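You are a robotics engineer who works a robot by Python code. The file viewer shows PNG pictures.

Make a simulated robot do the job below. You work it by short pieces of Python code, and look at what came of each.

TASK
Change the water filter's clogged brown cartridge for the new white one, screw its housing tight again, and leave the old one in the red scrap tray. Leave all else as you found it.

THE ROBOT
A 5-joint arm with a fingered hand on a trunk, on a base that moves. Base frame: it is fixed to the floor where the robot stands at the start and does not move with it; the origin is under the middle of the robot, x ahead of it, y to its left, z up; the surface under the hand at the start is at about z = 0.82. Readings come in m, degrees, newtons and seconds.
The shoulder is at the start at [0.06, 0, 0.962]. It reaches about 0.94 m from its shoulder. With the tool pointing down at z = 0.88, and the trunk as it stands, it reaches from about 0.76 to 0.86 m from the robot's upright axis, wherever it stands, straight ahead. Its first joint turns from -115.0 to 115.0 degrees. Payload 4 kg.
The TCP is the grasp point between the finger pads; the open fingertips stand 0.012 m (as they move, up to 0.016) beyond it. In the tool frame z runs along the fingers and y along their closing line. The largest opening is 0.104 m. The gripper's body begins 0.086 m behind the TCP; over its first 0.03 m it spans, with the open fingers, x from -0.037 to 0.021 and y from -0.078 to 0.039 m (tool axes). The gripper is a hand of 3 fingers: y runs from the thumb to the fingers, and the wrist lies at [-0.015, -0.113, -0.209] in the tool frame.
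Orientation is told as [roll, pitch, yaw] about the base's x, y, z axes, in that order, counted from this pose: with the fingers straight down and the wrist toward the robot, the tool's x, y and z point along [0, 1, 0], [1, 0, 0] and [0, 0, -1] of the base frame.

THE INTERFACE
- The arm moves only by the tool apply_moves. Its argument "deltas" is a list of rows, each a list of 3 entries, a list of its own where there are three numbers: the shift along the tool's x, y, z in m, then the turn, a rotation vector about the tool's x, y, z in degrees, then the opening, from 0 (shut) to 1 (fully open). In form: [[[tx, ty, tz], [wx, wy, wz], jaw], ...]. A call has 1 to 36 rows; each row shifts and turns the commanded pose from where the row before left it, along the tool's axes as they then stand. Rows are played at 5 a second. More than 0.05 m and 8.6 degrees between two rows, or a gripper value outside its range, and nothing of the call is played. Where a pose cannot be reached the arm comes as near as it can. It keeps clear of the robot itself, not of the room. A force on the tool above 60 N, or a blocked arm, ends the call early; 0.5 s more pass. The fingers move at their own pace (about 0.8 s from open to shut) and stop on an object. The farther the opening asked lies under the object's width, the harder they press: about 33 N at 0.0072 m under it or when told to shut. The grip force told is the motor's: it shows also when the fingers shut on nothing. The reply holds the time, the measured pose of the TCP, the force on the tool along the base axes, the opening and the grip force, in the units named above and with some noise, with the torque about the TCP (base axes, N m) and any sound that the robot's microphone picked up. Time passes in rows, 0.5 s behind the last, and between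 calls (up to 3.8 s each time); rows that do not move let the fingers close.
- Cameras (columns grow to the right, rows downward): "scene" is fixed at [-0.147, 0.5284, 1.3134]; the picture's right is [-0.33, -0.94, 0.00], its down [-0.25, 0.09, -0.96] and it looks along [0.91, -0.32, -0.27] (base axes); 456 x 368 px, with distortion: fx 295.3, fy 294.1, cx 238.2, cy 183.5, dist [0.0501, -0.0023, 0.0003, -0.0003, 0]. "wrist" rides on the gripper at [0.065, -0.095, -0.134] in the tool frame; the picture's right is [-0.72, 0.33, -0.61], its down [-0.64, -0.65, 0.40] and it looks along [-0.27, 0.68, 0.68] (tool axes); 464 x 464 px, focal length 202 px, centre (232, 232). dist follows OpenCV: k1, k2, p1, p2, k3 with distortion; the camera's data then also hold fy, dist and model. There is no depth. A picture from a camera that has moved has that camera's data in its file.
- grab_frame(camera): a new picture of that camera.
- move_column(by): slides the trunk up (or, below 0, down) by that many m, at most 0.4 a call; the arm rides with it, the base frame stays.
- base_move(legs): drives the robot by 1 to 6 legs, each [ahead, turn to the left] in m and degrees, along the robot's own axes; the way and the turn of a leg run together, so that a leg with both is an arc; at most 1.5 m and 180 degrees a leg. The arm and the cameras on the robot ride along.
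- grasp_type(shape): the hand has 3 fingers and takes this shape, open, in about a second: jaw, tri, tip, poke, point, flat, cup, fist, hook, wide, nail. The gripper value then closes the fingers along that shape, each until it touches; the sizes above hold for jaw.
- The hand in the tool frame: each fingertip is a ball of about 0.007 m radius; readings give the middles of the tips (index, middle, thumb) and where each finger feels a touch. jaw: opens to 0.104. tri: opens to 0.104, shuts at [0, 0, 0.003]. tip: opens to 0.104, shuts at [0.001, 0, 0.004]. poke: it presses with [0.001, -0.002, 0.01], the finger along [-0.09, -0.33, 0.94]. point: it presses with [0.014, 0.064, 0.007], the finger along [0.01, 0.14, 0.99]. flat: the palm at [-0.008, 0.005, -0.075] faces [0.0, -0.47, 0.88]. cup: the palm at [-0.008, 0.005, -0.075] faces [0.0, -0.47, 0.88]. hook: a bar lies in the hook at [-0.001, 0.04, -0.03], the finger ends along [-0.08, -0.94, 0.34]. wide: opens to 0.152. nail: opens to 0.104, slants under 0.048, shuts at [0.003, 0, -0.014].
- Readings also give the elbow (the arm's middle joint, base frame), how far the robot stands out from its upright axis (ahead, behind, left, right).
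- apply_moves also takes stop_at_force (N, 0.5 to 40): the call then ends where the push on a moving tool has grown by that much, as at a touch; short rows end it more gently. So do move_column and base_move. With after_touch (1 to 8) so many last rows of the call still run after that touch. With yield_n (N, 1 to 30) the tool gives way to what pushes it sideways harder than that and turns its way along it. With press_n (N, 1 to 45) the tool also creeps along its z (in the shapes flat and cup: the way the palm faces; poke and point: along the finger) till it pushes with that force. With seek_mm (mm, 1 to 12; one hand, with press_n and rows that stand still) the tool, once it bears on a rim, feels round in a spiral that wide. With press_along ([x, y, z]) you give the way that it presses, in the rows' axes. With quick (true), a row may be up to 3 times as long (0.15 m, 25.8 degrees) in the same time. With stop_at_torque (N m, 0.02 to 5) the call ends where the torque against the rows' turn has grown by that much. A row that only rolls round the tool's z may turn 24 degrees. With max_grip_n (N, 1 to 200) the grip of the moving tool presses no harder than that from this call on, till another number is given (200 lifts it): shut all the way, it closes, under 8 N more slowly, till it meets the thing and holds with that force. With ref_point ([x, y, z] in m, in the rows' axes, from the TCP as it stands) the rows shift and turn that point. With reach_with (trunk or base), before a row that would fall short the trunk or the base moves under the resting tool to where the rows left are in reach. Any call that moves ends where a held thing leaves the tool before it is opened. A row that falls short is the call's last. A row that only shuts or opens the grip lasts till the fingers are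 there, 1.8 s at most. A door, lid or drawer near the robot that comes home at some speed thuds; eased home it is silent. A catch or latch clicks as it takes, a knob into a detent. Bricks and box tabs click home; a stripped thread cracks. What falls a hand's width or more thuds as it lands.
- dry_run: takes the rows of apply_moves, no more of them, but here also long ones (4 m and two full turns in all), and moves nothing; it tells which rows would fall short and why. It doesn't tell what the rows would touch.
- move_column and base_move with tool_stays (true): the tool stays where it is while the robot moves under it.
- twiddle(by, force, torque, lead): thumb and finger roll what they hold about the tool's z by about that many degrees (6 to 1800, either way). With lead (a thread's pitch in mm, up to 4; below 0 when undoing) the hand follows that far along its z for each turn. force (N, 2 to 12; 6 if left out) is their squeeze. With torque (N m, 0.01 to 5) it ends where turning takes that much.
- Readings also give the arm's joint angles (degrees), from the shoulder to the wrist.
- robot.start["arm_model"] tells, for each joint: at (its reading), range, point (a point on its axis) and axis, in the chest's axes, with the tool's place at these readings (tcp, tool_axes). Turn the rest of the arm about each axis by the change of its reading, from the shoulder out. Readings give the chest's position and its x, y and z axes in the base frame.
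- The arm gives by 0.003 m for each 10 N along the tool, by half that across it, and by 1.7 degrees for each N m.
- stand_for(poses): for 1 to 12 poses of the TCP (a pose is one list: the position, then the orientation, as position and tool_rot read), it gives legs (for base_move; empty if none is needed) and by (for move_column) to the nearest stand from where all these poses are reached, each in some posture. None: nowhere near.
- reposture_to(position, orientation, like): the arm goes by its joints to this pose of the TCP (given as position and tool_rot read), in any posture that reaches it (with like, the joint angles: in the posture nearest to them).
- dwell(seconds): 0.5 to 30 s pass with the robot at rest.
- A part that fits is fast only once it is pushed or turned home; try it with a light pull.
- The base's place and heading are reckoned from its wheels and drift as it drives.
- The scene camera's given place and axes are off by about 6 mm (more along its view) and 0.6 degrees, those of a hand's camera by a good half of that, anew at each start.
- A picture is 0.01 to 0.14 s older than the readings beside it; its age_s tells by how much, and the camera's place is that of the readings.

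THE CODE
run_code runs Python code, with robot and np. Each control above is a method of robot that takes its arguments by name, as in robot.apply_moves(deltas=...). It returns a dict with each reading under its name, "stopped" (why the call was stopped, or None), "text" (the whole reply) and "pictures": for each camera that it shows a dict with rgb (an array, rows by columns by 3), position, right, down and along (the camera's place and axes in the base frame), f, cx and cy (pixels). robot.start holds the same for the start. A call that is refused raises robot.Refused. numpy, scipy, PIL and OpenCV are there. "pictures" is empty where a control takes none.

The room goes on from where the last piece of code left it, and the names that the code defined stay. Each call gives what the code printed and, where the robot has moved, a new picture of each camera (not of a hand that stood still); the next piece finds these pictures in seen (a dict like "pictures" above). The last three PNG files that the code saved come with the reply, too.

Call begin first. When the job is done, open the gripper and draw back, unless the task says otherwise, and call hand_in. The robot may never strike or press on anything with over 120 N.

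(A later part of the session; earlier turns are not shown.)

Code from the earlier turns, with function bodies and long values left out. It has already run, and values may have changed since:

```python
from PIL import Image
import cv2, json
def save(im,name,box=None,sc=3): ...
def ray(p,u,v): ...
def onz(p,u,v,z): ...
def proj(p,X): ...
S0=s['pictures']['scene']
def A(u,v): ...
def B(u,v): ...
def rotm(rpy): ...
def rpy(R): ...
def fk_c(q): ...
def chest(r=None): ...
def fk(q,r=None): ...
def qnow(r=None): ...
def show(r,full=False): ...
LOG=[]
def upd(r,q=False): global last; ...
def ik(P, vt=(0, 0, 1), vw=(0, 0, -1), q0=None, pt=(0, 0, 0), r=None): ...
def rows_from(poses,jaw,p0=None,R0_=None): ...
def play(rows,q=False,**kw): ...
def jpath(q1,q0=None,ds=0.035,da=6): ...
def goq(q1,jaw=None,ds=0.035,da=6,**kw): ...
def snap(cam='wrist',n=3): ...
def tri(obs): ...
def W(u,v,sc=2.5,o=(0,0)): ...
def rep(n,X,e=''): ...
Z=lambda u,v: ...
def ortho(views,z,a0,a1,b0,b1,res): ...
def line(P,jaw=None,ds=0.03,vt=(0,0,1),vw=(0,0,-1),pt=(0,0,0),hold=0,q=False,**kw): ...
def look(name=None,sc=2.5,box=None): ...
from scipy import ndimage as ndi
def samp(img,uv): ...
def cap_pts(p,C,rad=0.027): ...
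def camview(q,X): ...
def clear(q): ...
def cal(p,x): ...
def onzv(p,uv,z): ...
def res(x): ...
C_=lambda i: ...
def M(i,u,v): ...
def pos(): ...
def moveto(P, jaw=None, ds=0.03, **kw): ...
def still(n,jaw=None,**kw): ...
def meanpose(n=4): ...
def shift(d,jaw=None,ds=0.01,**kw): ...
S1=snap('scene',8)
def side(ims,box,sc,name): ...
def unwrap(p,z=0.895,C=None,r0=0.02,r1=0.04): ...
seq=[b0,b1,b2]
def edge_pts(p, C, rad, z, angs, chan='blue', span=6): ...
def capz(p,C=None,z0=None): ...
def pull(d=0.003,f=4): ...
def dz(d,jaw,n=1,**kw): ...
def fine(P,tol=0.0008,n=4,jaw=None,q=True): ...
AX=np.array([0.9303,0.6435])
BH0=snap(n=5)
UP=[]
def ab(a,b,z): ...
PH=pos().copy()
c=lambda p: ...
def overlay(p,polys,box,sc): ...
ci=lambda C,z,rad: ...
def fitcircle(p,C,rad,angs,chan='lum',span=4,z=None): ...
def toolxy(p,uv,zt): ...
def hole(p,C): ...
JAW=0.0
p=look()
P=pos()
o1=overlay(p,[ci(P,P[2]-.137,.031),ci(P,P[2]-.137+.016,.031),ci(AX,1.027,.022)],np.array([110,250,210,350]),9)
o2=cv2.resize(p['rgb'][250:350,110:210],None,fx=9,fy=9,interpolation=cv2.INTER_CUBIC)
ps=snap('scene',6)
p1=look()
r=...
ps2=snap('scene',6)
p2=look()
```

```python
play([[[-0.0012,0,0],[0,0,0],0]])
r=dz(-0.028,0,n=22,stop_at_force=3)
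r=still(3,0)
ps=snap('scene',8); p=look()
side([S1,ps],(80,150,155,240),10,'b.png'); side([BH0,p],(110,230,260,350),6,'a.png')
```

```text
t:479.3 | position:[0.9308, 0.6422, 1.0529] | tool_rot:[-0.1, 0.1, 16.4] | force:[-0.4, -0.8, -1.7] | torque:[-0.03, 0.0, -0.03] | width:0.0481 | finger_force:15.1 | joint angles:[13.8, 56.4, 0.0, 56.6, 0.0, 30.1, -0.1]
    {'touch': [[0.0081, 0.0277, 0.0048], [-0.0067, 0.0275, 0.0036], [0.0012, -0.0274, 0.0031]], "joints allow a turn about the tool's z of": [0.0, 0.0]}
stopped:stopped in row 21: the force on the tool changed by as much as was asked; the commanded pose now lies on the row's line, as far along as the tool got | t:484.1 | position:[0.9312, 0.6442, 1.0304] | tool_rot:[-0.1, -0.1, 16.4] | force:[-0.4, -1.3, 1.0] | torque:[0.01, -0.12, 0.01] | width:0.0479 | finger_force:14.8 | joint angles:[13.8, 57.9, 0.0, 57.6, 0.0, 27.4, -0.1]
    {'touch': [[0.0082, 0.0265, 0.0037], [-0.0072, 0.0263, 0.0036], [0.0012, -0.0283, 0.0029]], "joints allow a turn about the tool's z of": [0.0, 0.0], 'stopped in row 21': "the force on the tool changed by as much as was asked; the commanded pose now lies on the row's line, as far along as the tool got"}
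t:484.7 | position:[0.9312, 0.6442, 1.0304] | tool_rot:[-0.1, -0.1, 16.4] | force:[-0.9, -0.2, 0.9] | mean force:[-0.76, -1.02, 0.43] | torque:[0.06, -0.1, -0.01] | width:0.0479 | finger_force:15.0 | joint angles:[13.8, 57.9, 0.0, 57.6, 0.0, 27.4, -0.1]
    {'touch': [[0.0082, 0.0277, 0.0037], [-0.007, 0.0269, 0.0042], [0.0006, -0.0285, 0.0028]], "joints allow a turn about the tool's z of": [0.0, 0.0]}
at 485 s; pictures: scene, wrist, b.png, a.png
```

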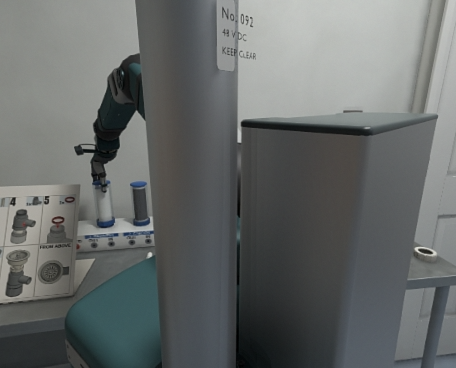

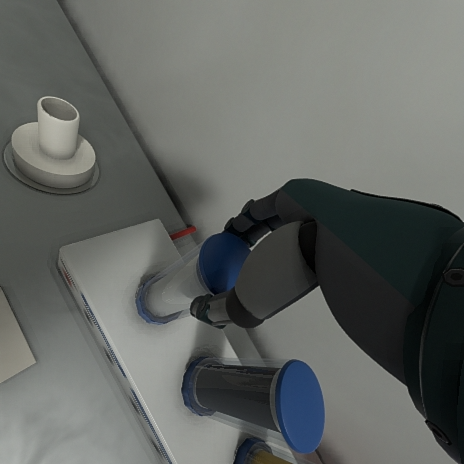

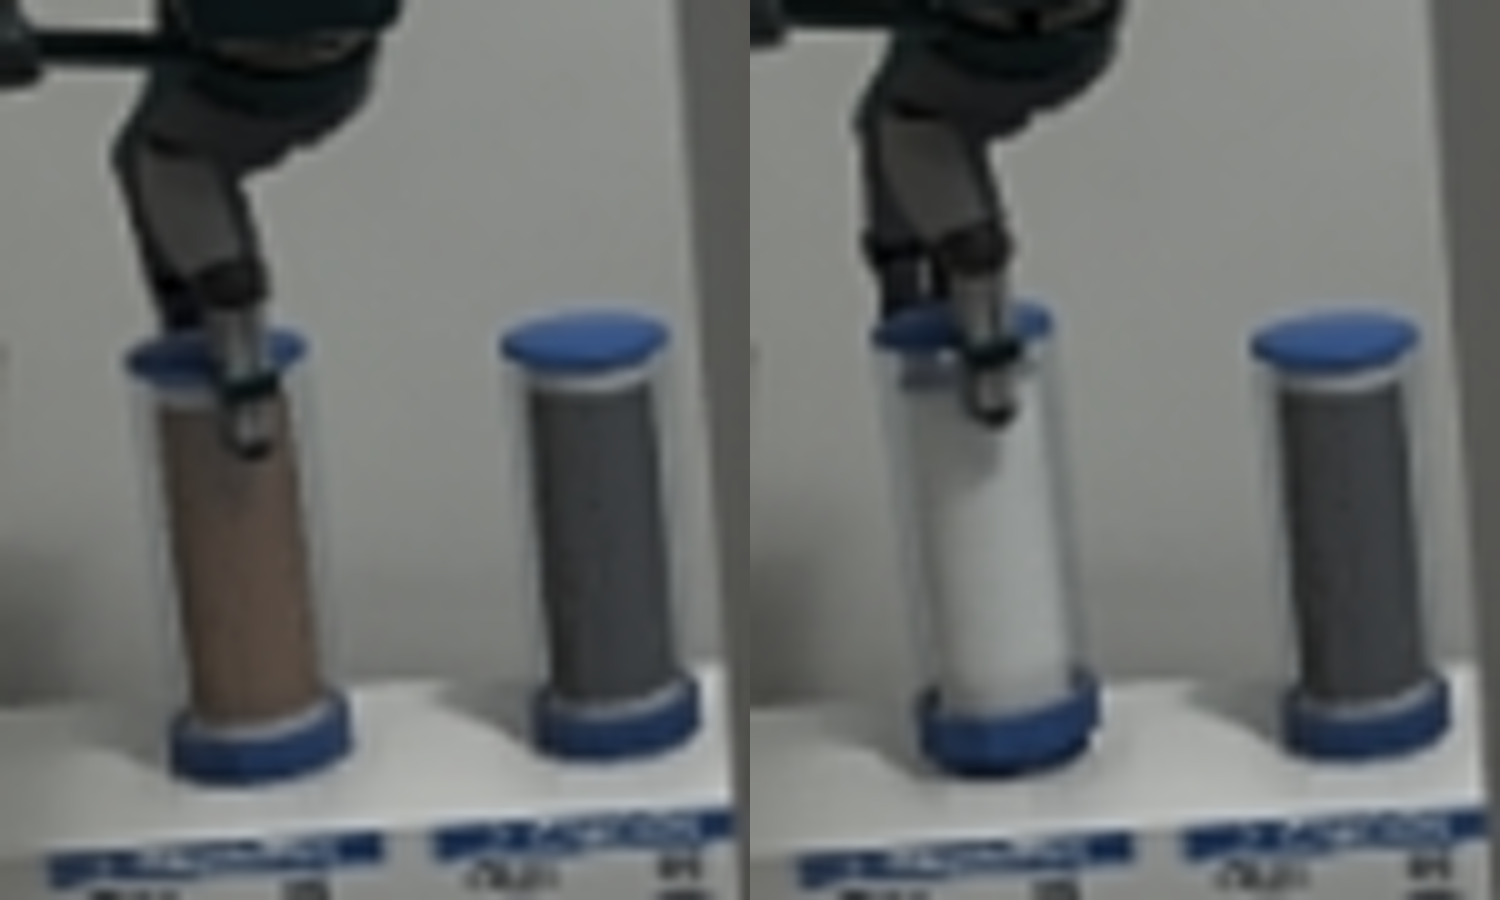

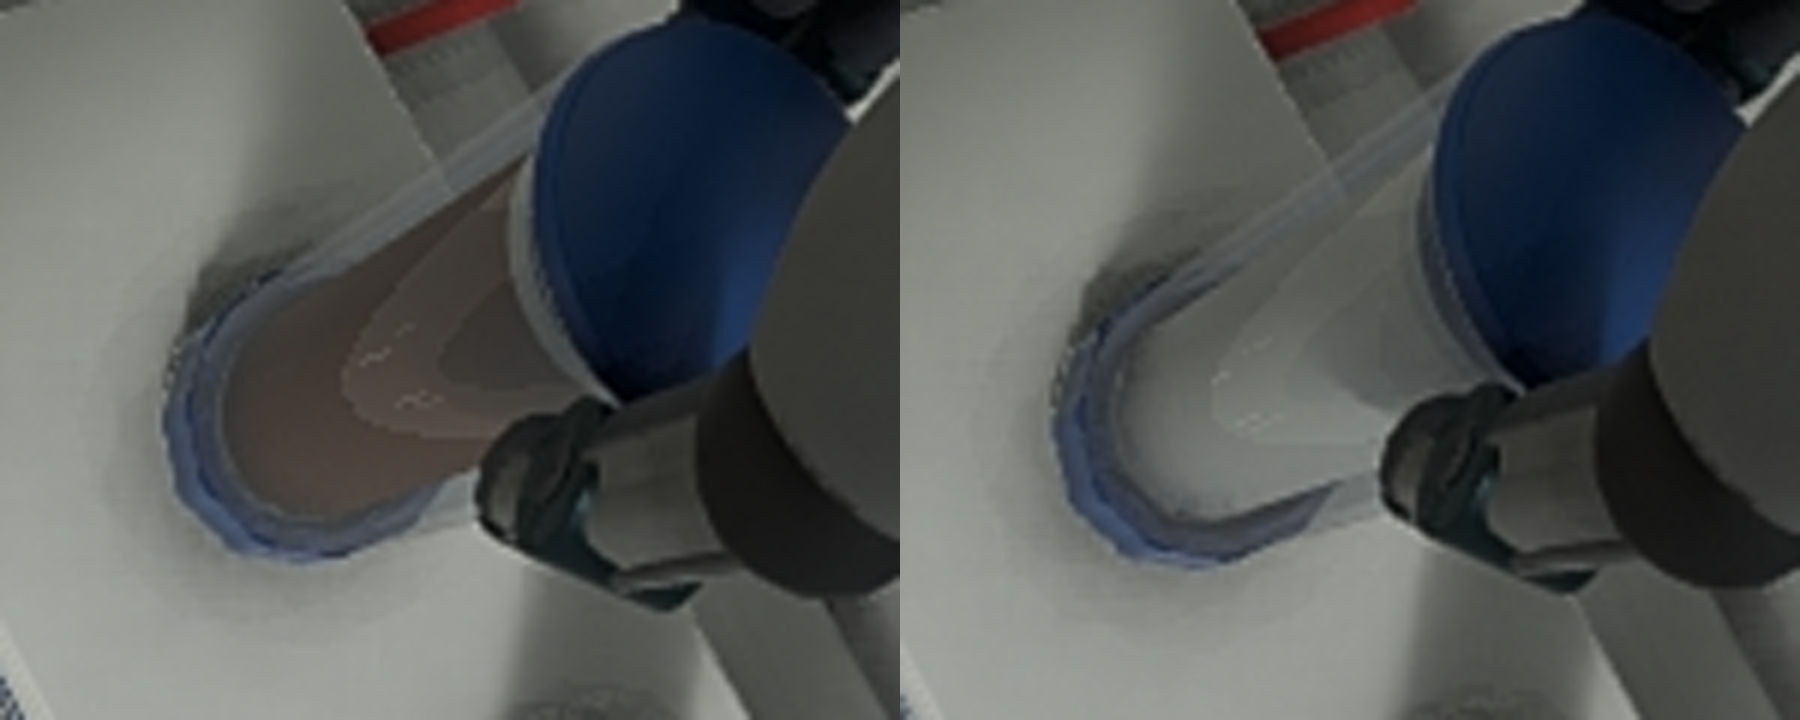

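```python
JAW=0.8
play([[[0,0,0],[0,0,0],j] for j in (0.46,0.52,0.6,0.7,0.8,0.8)],q=True)
dz(0.045,JAW,n=5,q=True)
r=upd(robot.grasp_type(shape='tip'),True)
JAW=0.7
still(3,q=True)
moveto([*AX,1.033],ds=.008,q=True); fine([*AX,1.033],q=False)
SA=[snap('scene',8)]; seq2=[snap(n=5)]; tin=0
for i in range(2):
    r=upd(robot.twiddle(by=90,force=8)); tin+=r['fingers rolled']
    b=snap(n=5); seq2.append(b); SA.append(snap('scene',8)); print(tin,capz(b,z0=1.044))
side(SA,(85,170,125,235),14,'b.png')
r=pull(0.005,4)
```

```text
t:493.3 | position:[0.9304, 0.6433, 1.0329] | tool_rot:[0.1, -0.1, 16.0] | force:[-0.6, 0.0, 0.0] | torque:[-0.01, 0.01, 0.01] | width:0.0711 | finger_force:0.2 | joint angles:[13.9, 57.8, 0.0, 57.3, 0.0, 27.8, 0.2]
    {"joints allow a turn about the tool's z of": [0.0, 0.0]}
t:504.5 | position:[0.9304, 0.6434, 1.033] | tool_rot:[0.1, -0.1, 16.0] | force:[0.4, 0.8, 0.1] | mean force:[0.91, 0.28, -0.02] | torque:[0.0, 0.03, -0.01] | width:0.0694 | finger_force:0.0 | joint angles:[13.9, 57.8, 0.0, 57.3, 0.0, 27.8, 0.2]
    {'fingers rolled': 90.0, 'strokes': 4}
90.0 1.0452849582660957
t:515.7 | position:[0.9304, 0.6433, 1.033] | tool_rot:[0.1, -0.1, 16.0] | force:[0.1, 0.5, 0.0] | mean force:[0.66, 0.14, 0.37] | torque:[0.02, -0.01, -0.02] | width:0.0648 | finger_force:0.0 | joint angles:[13.9, 57.8, 0.0, 57.3, 0.0, 27.8, 0.2]
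    {'fingers rolled': 89.0, 'strokes': 4}
179.0 1.0441391193071639
stopped:stopped in row 4: the force on the tool changed by as much as was asked; the commanded pose now lies on the row's line, as far along as the tool got | t:519.3 | position:[0.9305, 0.6431, 1.0331] | tool_rot:[0.1, -0.1, 16.0] | force:[1.2, 1.3, 0.8] | torque:[0.0, 0.02, 0.0] | width:0.0497 | finger_force:12.2 | joint angles:[13.9, 57.6, 0.0, 57.6, 0.0, 27.7, 0.2]
    {'touch': [[0.0, 0.0283, 0.0043], None, [-0.0016, -0.0289, 0.0032]], "joints allow a turn about the tool's z of": [0.0, 0.0], 'stopped in row 4': "the force on the tool changed by as much as was asked; the commanded pose now lies on the row's line, as far along as the tool got"}
at 519 s; pictures: scene, wrist, b.png
```

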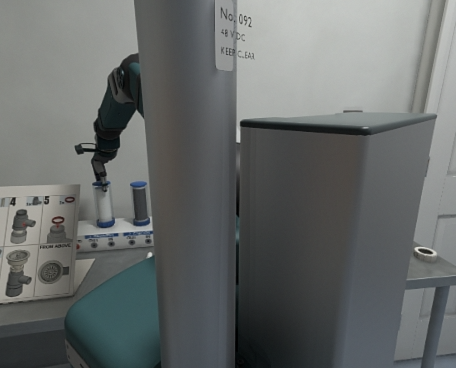

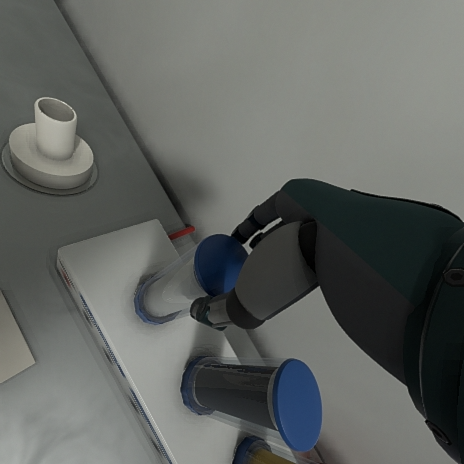

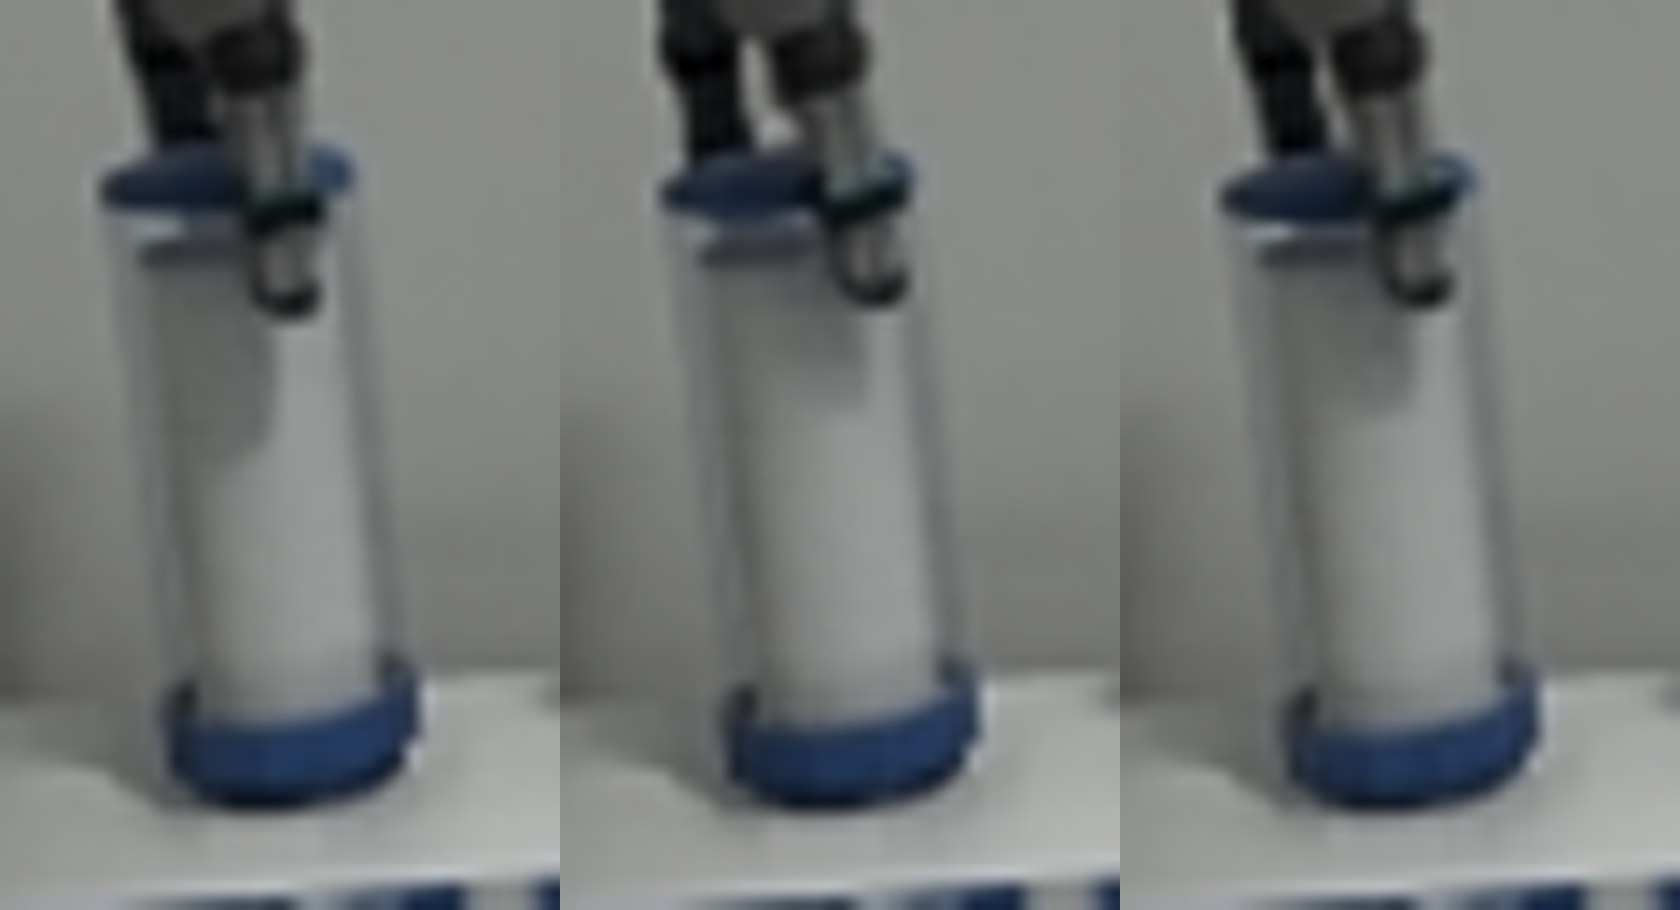

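```python
JAW=0.66
still(3,q=True)
for i in range(4):
    fine([*AX,1.031-0.001*i])
    r=upd(robot.twiddle(by=110,force=10)); tin+=r['fingers rolled']
    b=snap(n=5); seq2.append(b); SA.append(snap('scene',8)); print(tin,capz(b,z0=1.041))
    if r['stopped']: break
    JAW=0.66
side([S1]+SA[-3:],(85,170,125,235),11,'b.png')
```

```text
t:532.7 | position:[0.9301, 0.643, 1.0313] | tool_rot:[0.1, -0.1, 16.0] | force:[0.4, -0.3, -0.3] | mean force:[0.03, 0.16, -0.04] | torque:[-0.02, -0.01, -0.03] | width:0.0681 | finger_force:0.1 | joint angles:[13.8, 57.8, 0.0, 57.6, 0.0, 27.5, 0.2]
    {'fingers rolled': 108.0, 'strokes': 4}
287.0 1.0447121989104464
t:546.0 | position:[0.9293, 0.644, 1.0289] | tool_rot:[-0.3, 0.4, 16.6] | force:[-0.6, 0.0, 0.0] | mean force:[0.91, 0.03, -0.12] | torque:[0.01, -0.03, 0.03] | width:0.0631 | finger_force:0.1 | joint angles:[13.8, 58.0, 0.0, 57.4, 0.0, 27.9, -0.4]
    {'fingers rolled': 108.0, 'strokes': 4}
395.0 1.0414643846713363
t:558.9 | position:[0.93, 0.6445, 1.0301] | tool_rot:[0.1, 0.0, 16.1] | force:[-0.3, -0.3, 0.9] | mean force:[-0.07, -0.21, 0.13] | torque:[0.02, -0.05, 0.0] | width:0.0624 | finger_force:0.1 | joint angles:[13.8, 57.9, 0.0, 57.6, 0.0, 27.4, 0.2]
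    {'fingers rolled': 109.0, 'strokes': 4}
504.0 1.0393291935774698
t:573.2 | position:[0.9293, 0.6433, 1.0283] | tool_rot:[0.1, 0.0, 16.2] | force:[0.2, 0.0, -0.4] | mean force:[0.34, 0.13, 0.09] | torque:[-0.01, 0.01, -0.05] | width:0.065 | finger_force:0.3 | joint angles:[13.9, 58.0, 0.0, 57.9, 0.0, 27.1, 0.1]
    {'fingers rolled': 109.0, 'strokes': 4}
613.0 1.0390458618924208
at 573 s; pictures: scene, wrist, b.png
```

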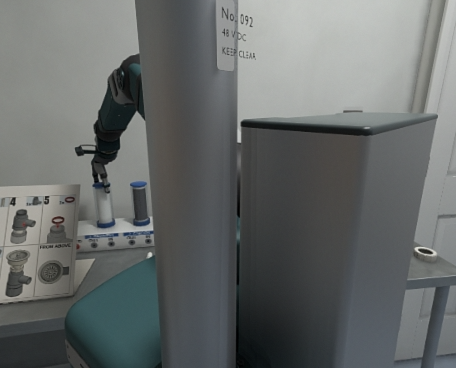

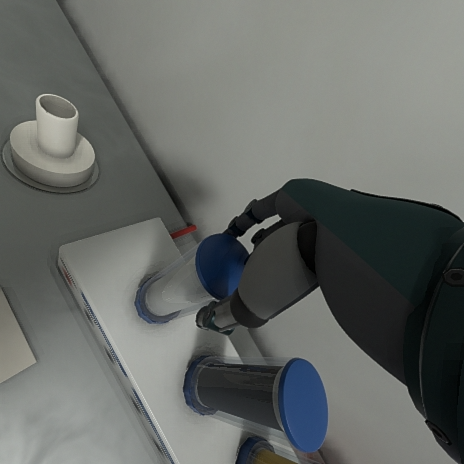

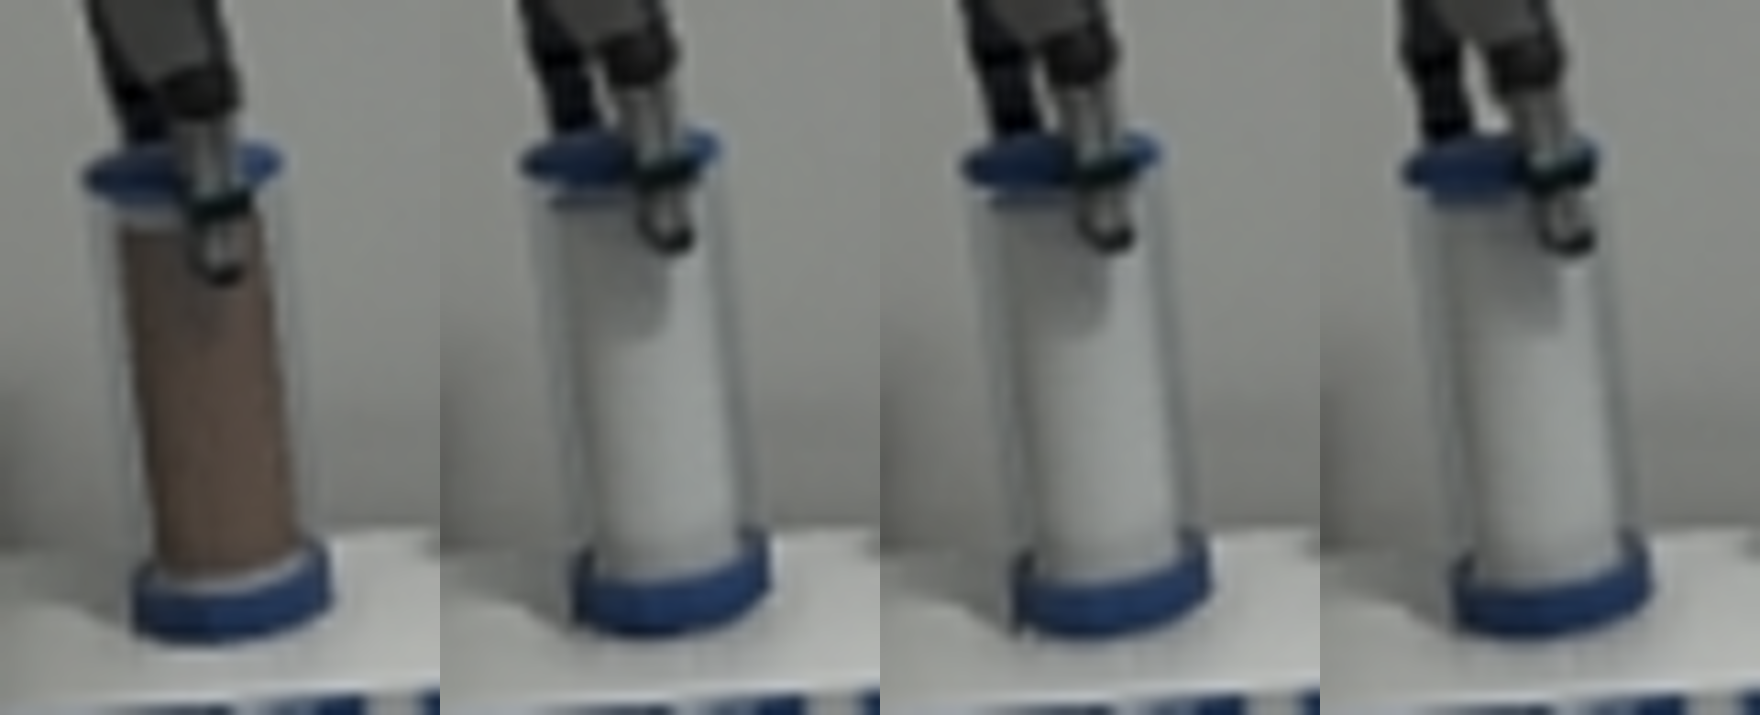

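```python
def phase(p,z=0.885):
    o=unwrap(p,z=z,r0=0.024,r1=0.036).astype(float); an=np.arange(60,260,0.25); rr=np.arange(0.024,0.036,0.0001)[:o.shape[0]]
    red=ndi.gaussian_filter(o[...,0],(3,2)); sel=(an>135)&(an<215)
    g=np.gradient(red,axis=0); e=rr[np.argmax(g,0)][sel]; a=np.radians(an[sel])
    Am=np.stack([np.ones_like(a),np.cos(a),np.sin(a),np.cos(12*a),np.sin(12*a)],1); x=np.linalg.lstsq(Am,e,rcond=None)[0]
    return round(np.degrees(np.arctan2(x[4],x[3]))/12%30,1), round(np.hypot(x[3],x[4])*1000,2)
print([phase(b) for b in seq[:6]])
JAW=0.66; fine([*AX,1.025])
PHS=[]
for i in range(6):
    r=upd(robot.twiddle(by=22,force=12),True); tin+=r['fingers rolled']
    b=snap(n=5); seq2.append(b); print(tin,r['stopped'],r['fingers rolled'],r['strokes'],phase(b),round(capz(b,z0=1.038),4),r.get('sound'))
    if r['stopped']: print(r['text']); break
SA.append(snap('scene',8)); side([S1]+SA[-2:],(85,170,125,235),14,'b.png')
```

```text
[(np.float64(21.6), np.float64(0.68)), (np.float64(26.5), np.float64(0.54)), (np.float64(26.2), np.float64(0.54)), (np.float64(8.6), np.float64(0.49)), (np.float64(17.3), np.float64(0.63)), (np.float64(26.2), np.float64(0.57))]
639.0 None 26.0 2 (np.float64(25.8), np.float64(0.56)) 1.0377 None
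665.0 None 26.0 2 (np.float64(27.5), np.float64(0.47)) 1.0375 None
691.0 None 26.0 2 (np.float64(0.9), np.float64(0.44)) 1.0373 None
717.0 None 26.0 2 (np.float64(1.7), np.float64(0.49)) 1.0371 None
743.0 None 26.0 2 (np.float64(4.5), np.float64(0.44)) 1.037 None
768.0 None 25.0 2 (np.float64(8.0), np.float64(0.45)) 1.0368 None
at 620 s; pictures: scene, wrist, b.png
```

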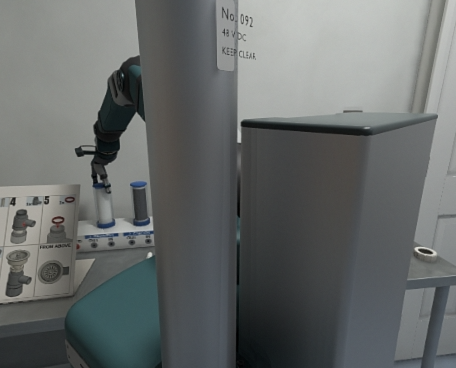

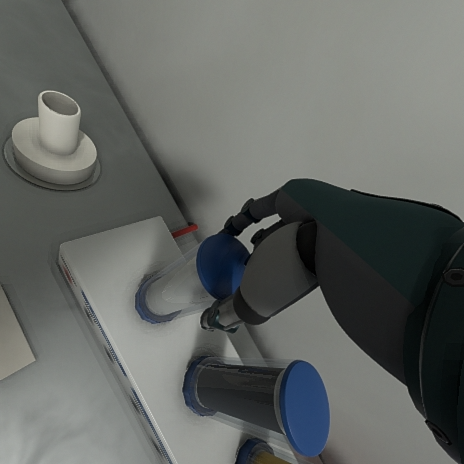

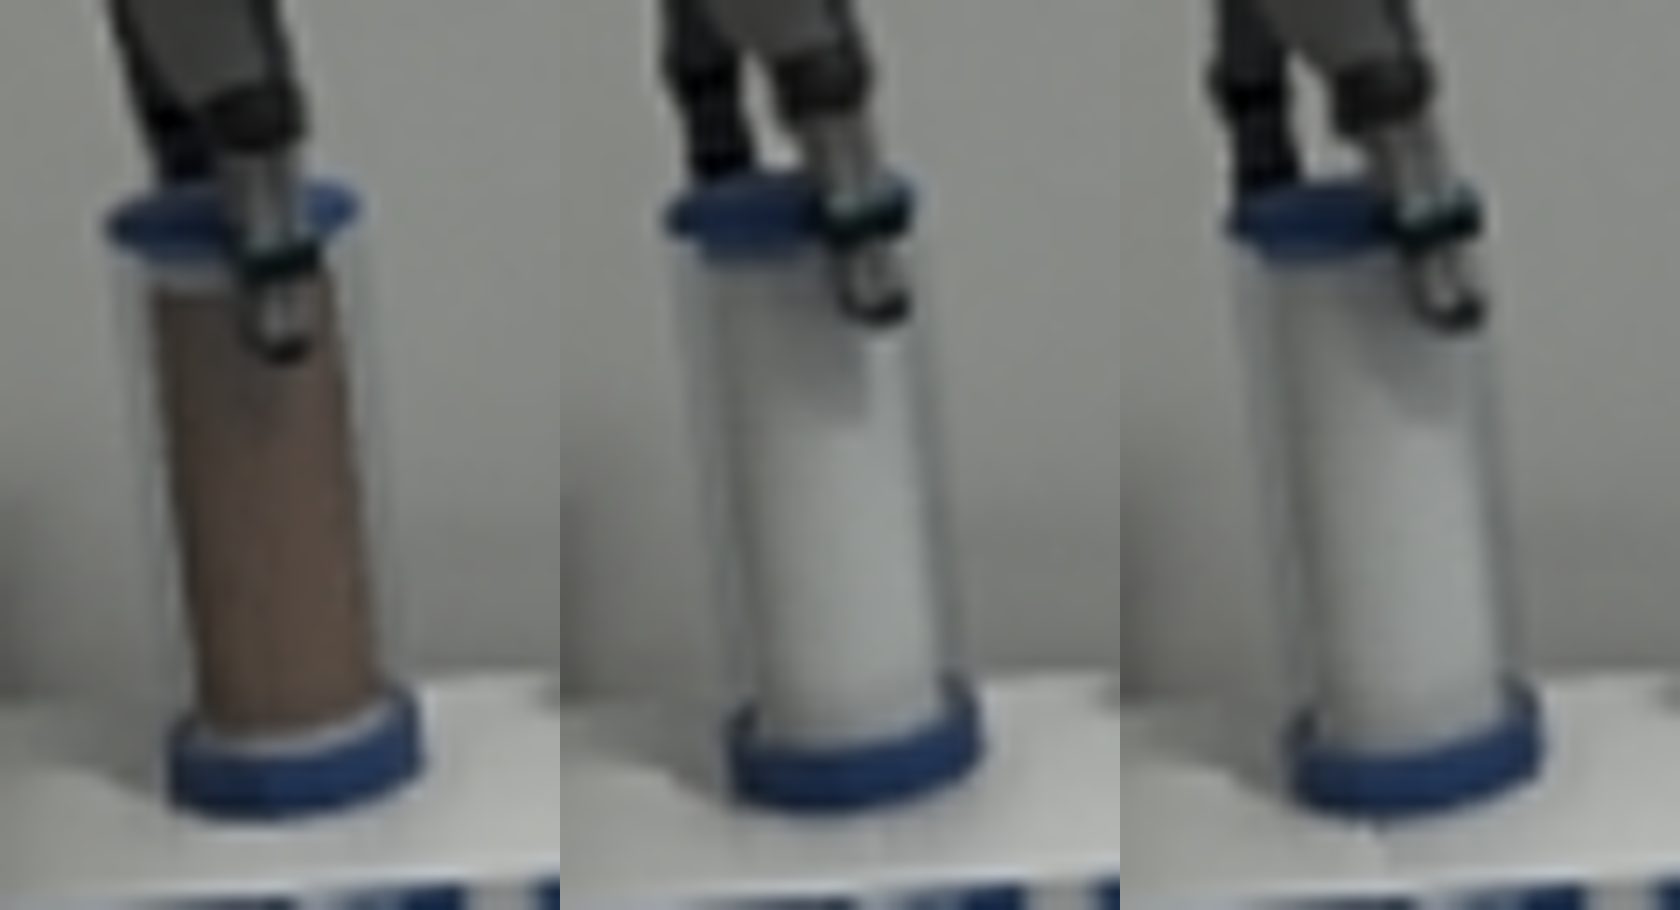

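```python
ph0=phase(seq2[-1])[0]; slow=0
for i in range(10):
    r=upd(robot.twiddle(by=12,force=12),True); tin+=r['fingers rolled']
    b=snap(n=5); seq2.append(b); ph=phase(b)[0]; d=(ph0-ph+5)%30-5; ph0=ph
    print(tin,r['stopped'],r['fingers rolled'],r['strokes'],'phase',ph,'turned',round(d,1),round(capz(b,z0=1.037),4),{k:v for k,v in r.items() if 'sound' in k or 'heard' in k})
    if r['stopped']: print(r['text']); break
    if d<2: slow+=1
    if slow>=2: break
SA.append(snap('scene',8)); side([S1]+SA[-2:],(85,170,125,235),14,'b.png')
```

```text
779.0 None 11.0 1 phase 26.3 turned 11.7 1.0364 {}
791.0 None 12.0 1 phase 13.0 turned 13.3 1.0363 {}
803.0 None 12.0 1 phase 3.1 turned 9.9 1.0361 {}
816.0 None 13.0 1 phase 16.3 turned 16.8 1.0362 {}
829.0 None 13.0 2 phase 7.0 turned 9.3 1.036 {}
840.0 None 11.0 3 phase 28.9 turned 8.1 1.0361 {}
847.0 it turns too hard, or the strokes slip, at about 0.38 N m 7.0 2 phase 22.6 turned 6.3 1.0361 {}
t: 665.2
position: [0.93, 0.6438, 1.0256]
tool_rot: [-0.3, 0.2, 16.6]
force: [0.5, -1.1, -0.2]
mean force: [0.51, -0.12, 0.08]
torque: [0.01, 0.0, -0.01]
width: 0.0696
finger_force: 0.1
shape: tip
fingertips: [[0.0092, 0.0356, 0.0045], [-0.0079, -0.0024, -0.052], [-0.0107, -0.0355, 0.0038]]
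joint angles: [13.8, 58.6, 0.0, 57.1, 0.0, 27.6, -0.5]
elbow: [0.5049, 0.5008, 1.3563]
trunk travel left (down, up): [-0.723, 0.267]
robot x, y, heading: [0.1558, 0.3873, 30.3]
stands out: [0.856, 0.286, 0.326, 0.326]
chest position: [0.1561, 0.3861, 1.2096]
chest axes: [[0.8656, 0.5008, -0.0001], [-0.5008, 0.8656, -0.0001], [0.0, 0.0001, 1.0]]
fingers rolled: 7.0
strokes: 2
stopped: it turns too hard, or the strokes slip, at about 0.38 N m
at 665 s; pictures: scene, wrist, b.png
```

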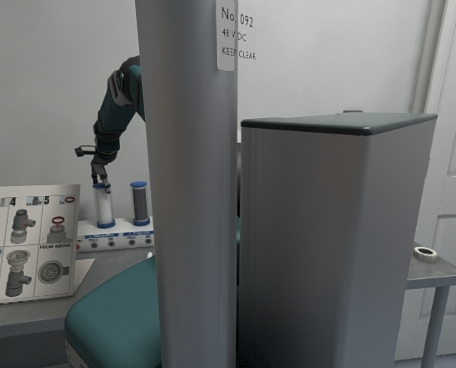

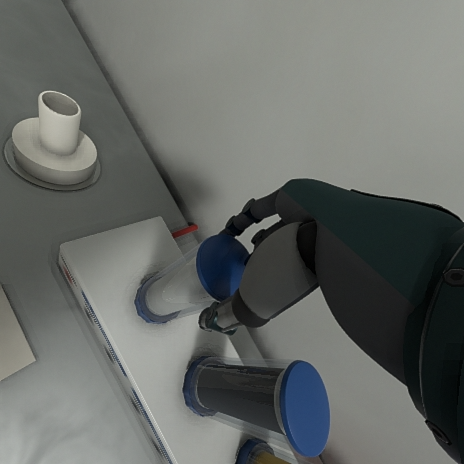

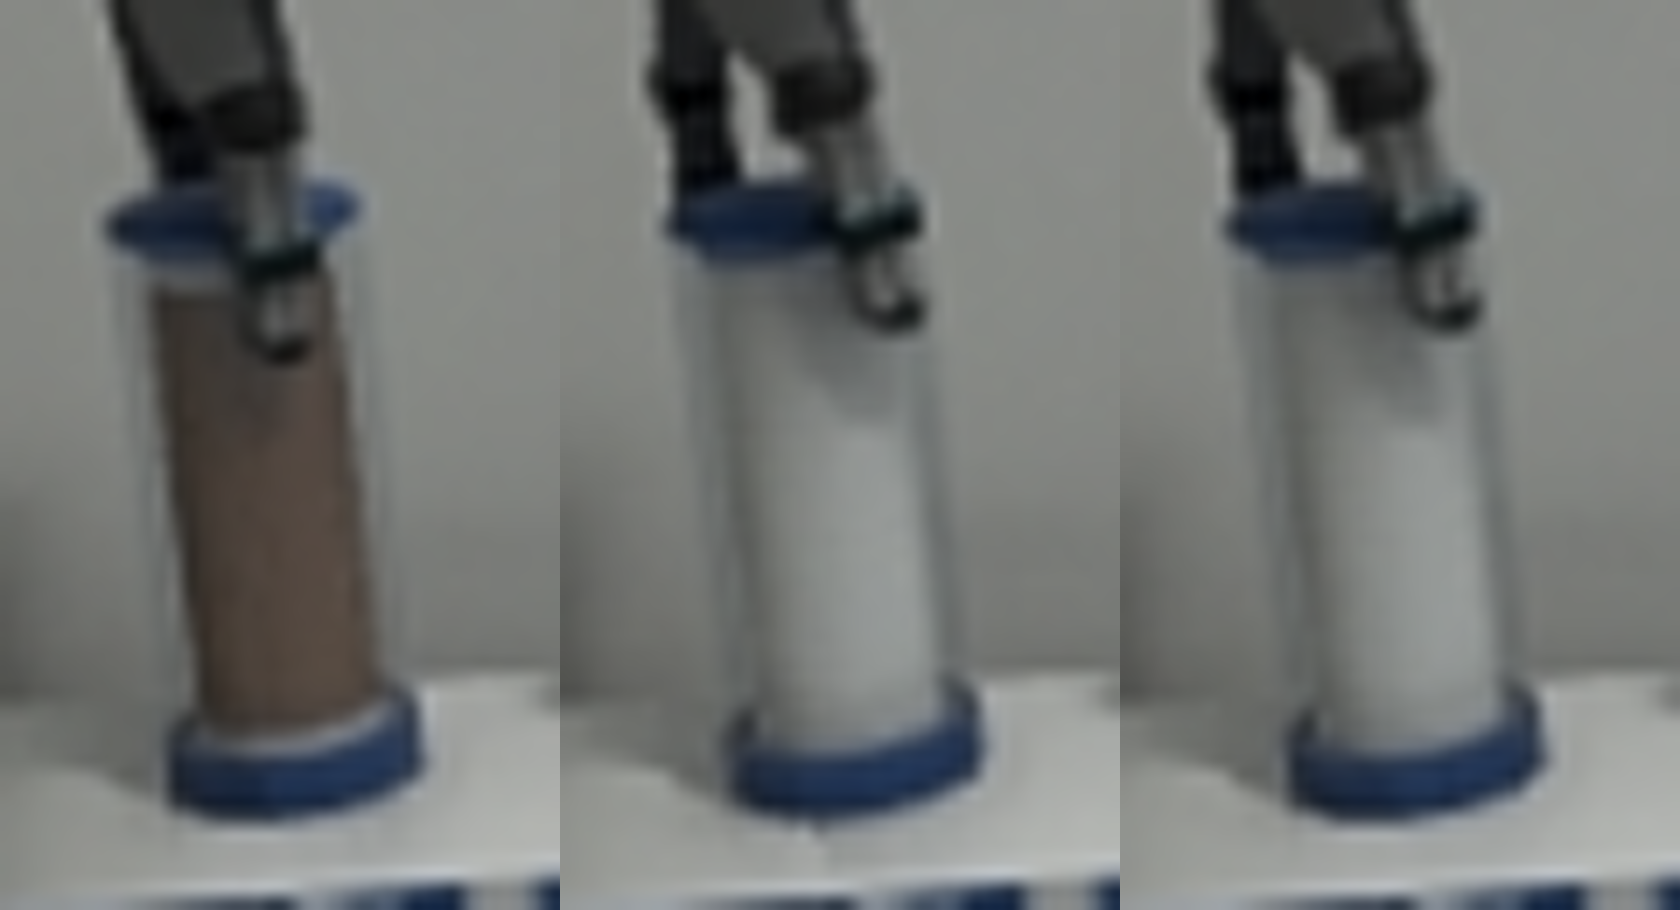

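```python
for i in range(3):
    r=upd(robot.twiddle(by=12,force=12),True); tin+=r['fingers rolled']
    b=snap(n=5); seq2.append(b); ph=phase(b)[0]; d=(ph0-ph+5)%30-5; ph0=ph
    print(tin,r['stopped'],r['fingers rolled'],r['strokes'],'phase',ph,'turned',round(d,1),round(capz(b,z0=1.037),4))
print(r['text'])
print([ (l['t'],k,v) for l in LOG for k,v in l.items() if any(w in k.lower() for w in ('sound','heard','micro'))])
print([l['t'] for l in LOG if any(w in l['text'].lower() for w in ('sound','heard','click','crack','thud'))])
```

```text
854.0 it turns too hard, or the strokes slip, at about 0.38 N m 7.0 2 phase 21.2 turned 1.4 1.0362
860.0 it turns too hard, or the strokes slip, at about 0.48 N m 6.0 2 phase 21.1 turned 0.1 1.0363
865.0 it turns too hard, or the strokes slip, at about 0.49 N m 5.0 2 phase 21.5 turned -0.4 1.0363
t: 687.6
position: [0.93, 0.6439, 1.0256]
tool_rot: [-0.3, 0.2, 16.6]
force: [-0.9, 0.2, 0.0]
mean force: [0.9, 0.2, 0.07]
torque: [0.02, 0.02, 0.01]
width: 0.0688
finger_force: 0.0
shape: tip
fingertips: [[0.009, 0.0349, 0.004], [-0.0092, -0.0033, -0.0511], [-0.0103, -0.0358, 0.0031]]
joint angles: [13.8, 58.6, 0.0, 57.1, 0.0, 27.6, -0.5]
elbow: [0.5049, 0.5008, 1.3563]
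trunk travel left (down, up): [-0.723, 0.267]
robot x, y, heading: [0.1558, 0.3873, 30.3]
stands out: [0.856, 0.286, 0.326, 0.326]
chest position: [0.1561, 0.3861, 1.2096]
chest axes: [[0.8656, 0.5008, -0.0001], [-0.5008, 0.8656, -0.0001], [0.0, 0.0001, 1.0]]
fingers rolled: 5.0
strokes: 2
stopped: it turns too hard, or the strokes slip, at about 0.49 N m
[]
[]
at 688 s; pictures: scene, wrist
```

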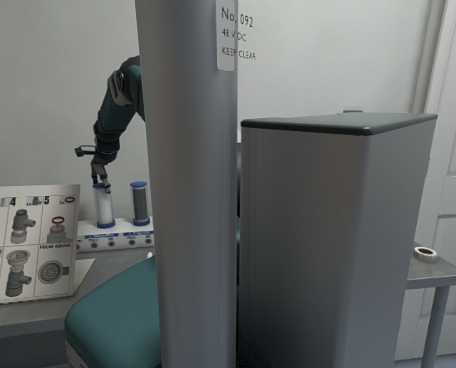

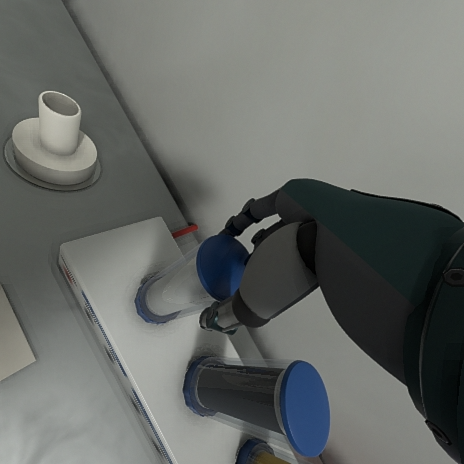

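```python
JAW=1.0
still(4,q=True)
dz(0.08,JAW,n=8,q=True)
r=upd(robot.grasp_type(shape='jaw'),True)
moveto([0.80,0.53,1.14],q=True); moveto([0.779,0.499,1.09],q=True); pF=look('a.png')
print(capz(pF,z0=1.036))
moveto(ab(.66,.45,1.2),q=True)
moveto(ab(.62,.25,1.2),q=True); pF2=look('b.png')
moveto(ab(.55,.45,1.28),q=False); pF3=look()
SF=snap('scene',8)
side([S0,SF],(0,170,160,310),5.5,'c.png')
```

```text
1.038353981675637
t:701.1 | position:[0.6196, 0.3427, 1.2806] | tool_rot:[-0.2, 0.1, -12.2] | force:[0.2, -0.7, 0.1] | torque:[0.02, 0.03, -0.02] | width:0.1017 | finger_force:0.0 | joint angles:[42.3, -14.3, 0.0, 119.6, 0.0, 37.6, -0.3]
    {"joints allow a turn about the tool's z of": [0.0, 0.0]}
at 701 s; pictures: scene, wrist, a.png, b.png, c.png
```

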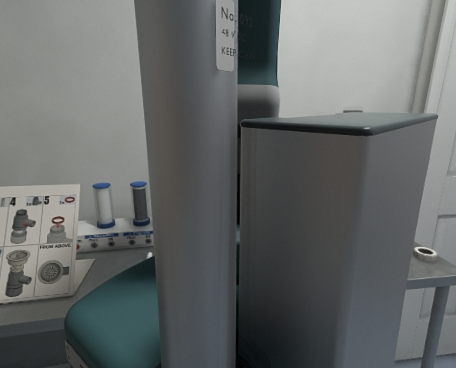

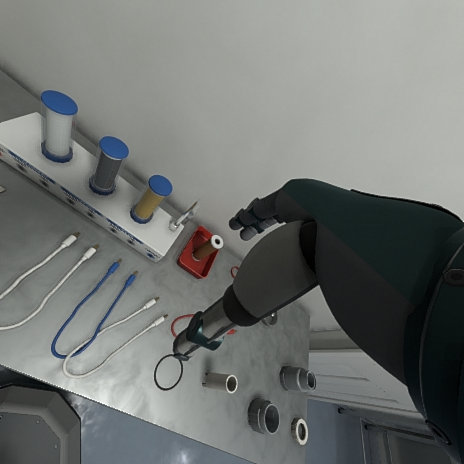

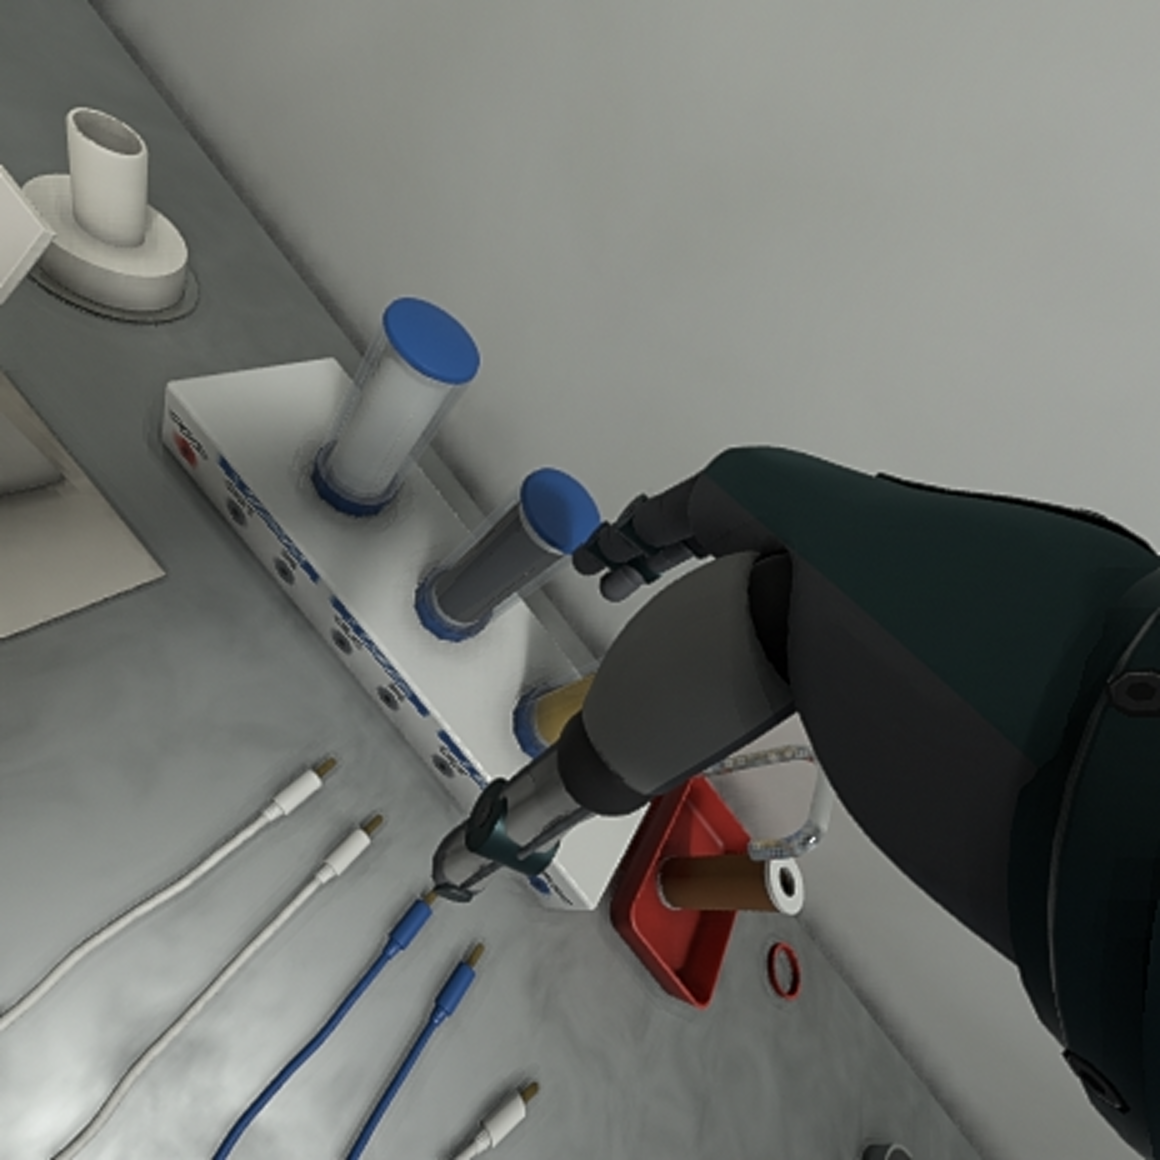

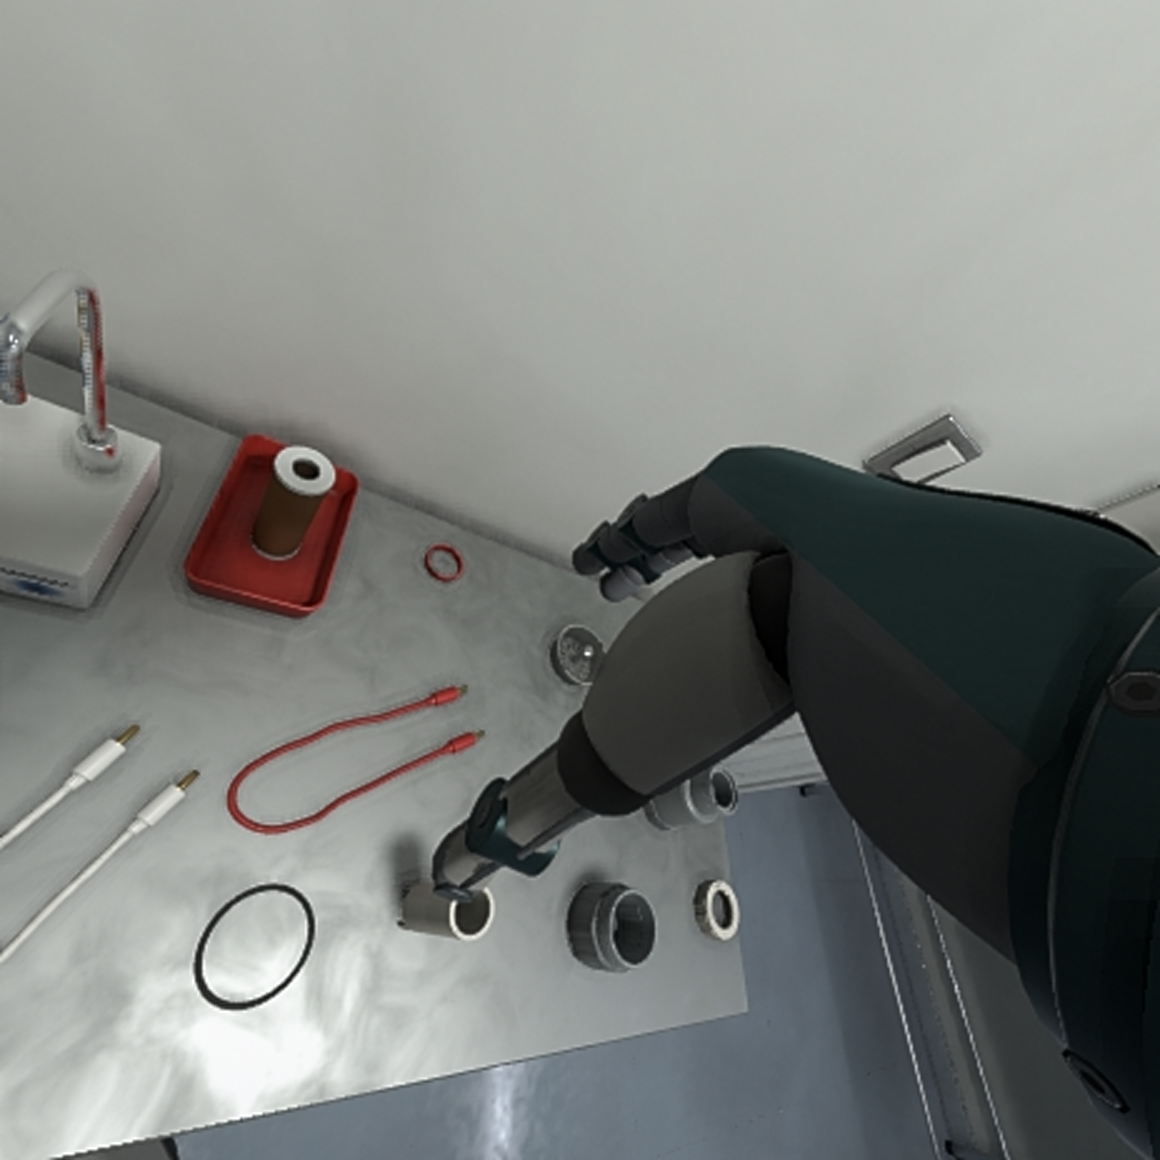

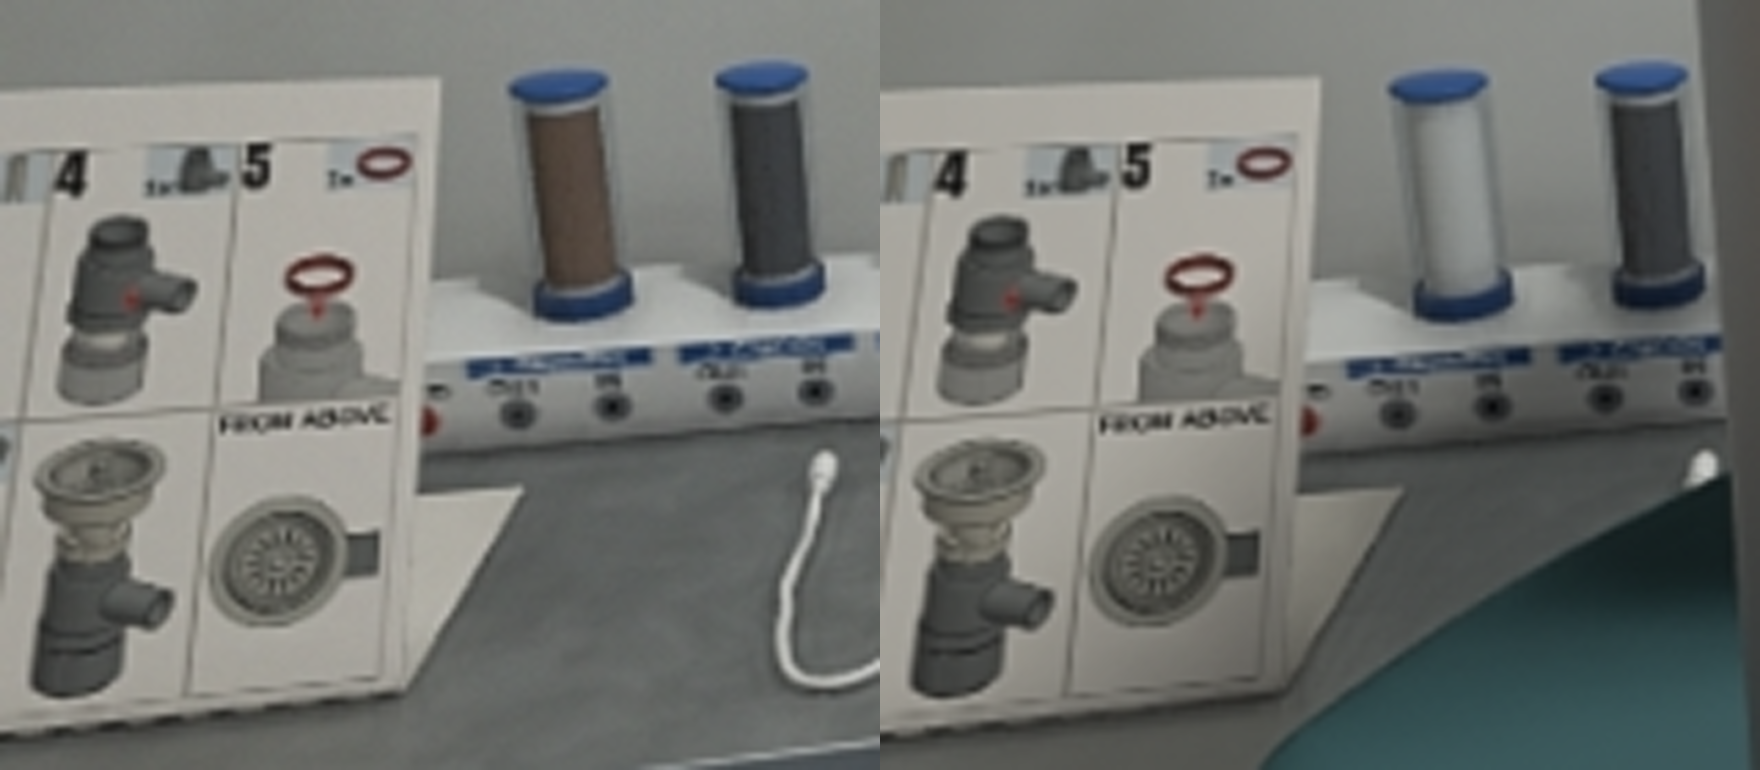

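Request:
hand_in()

```text
Handed in.
```

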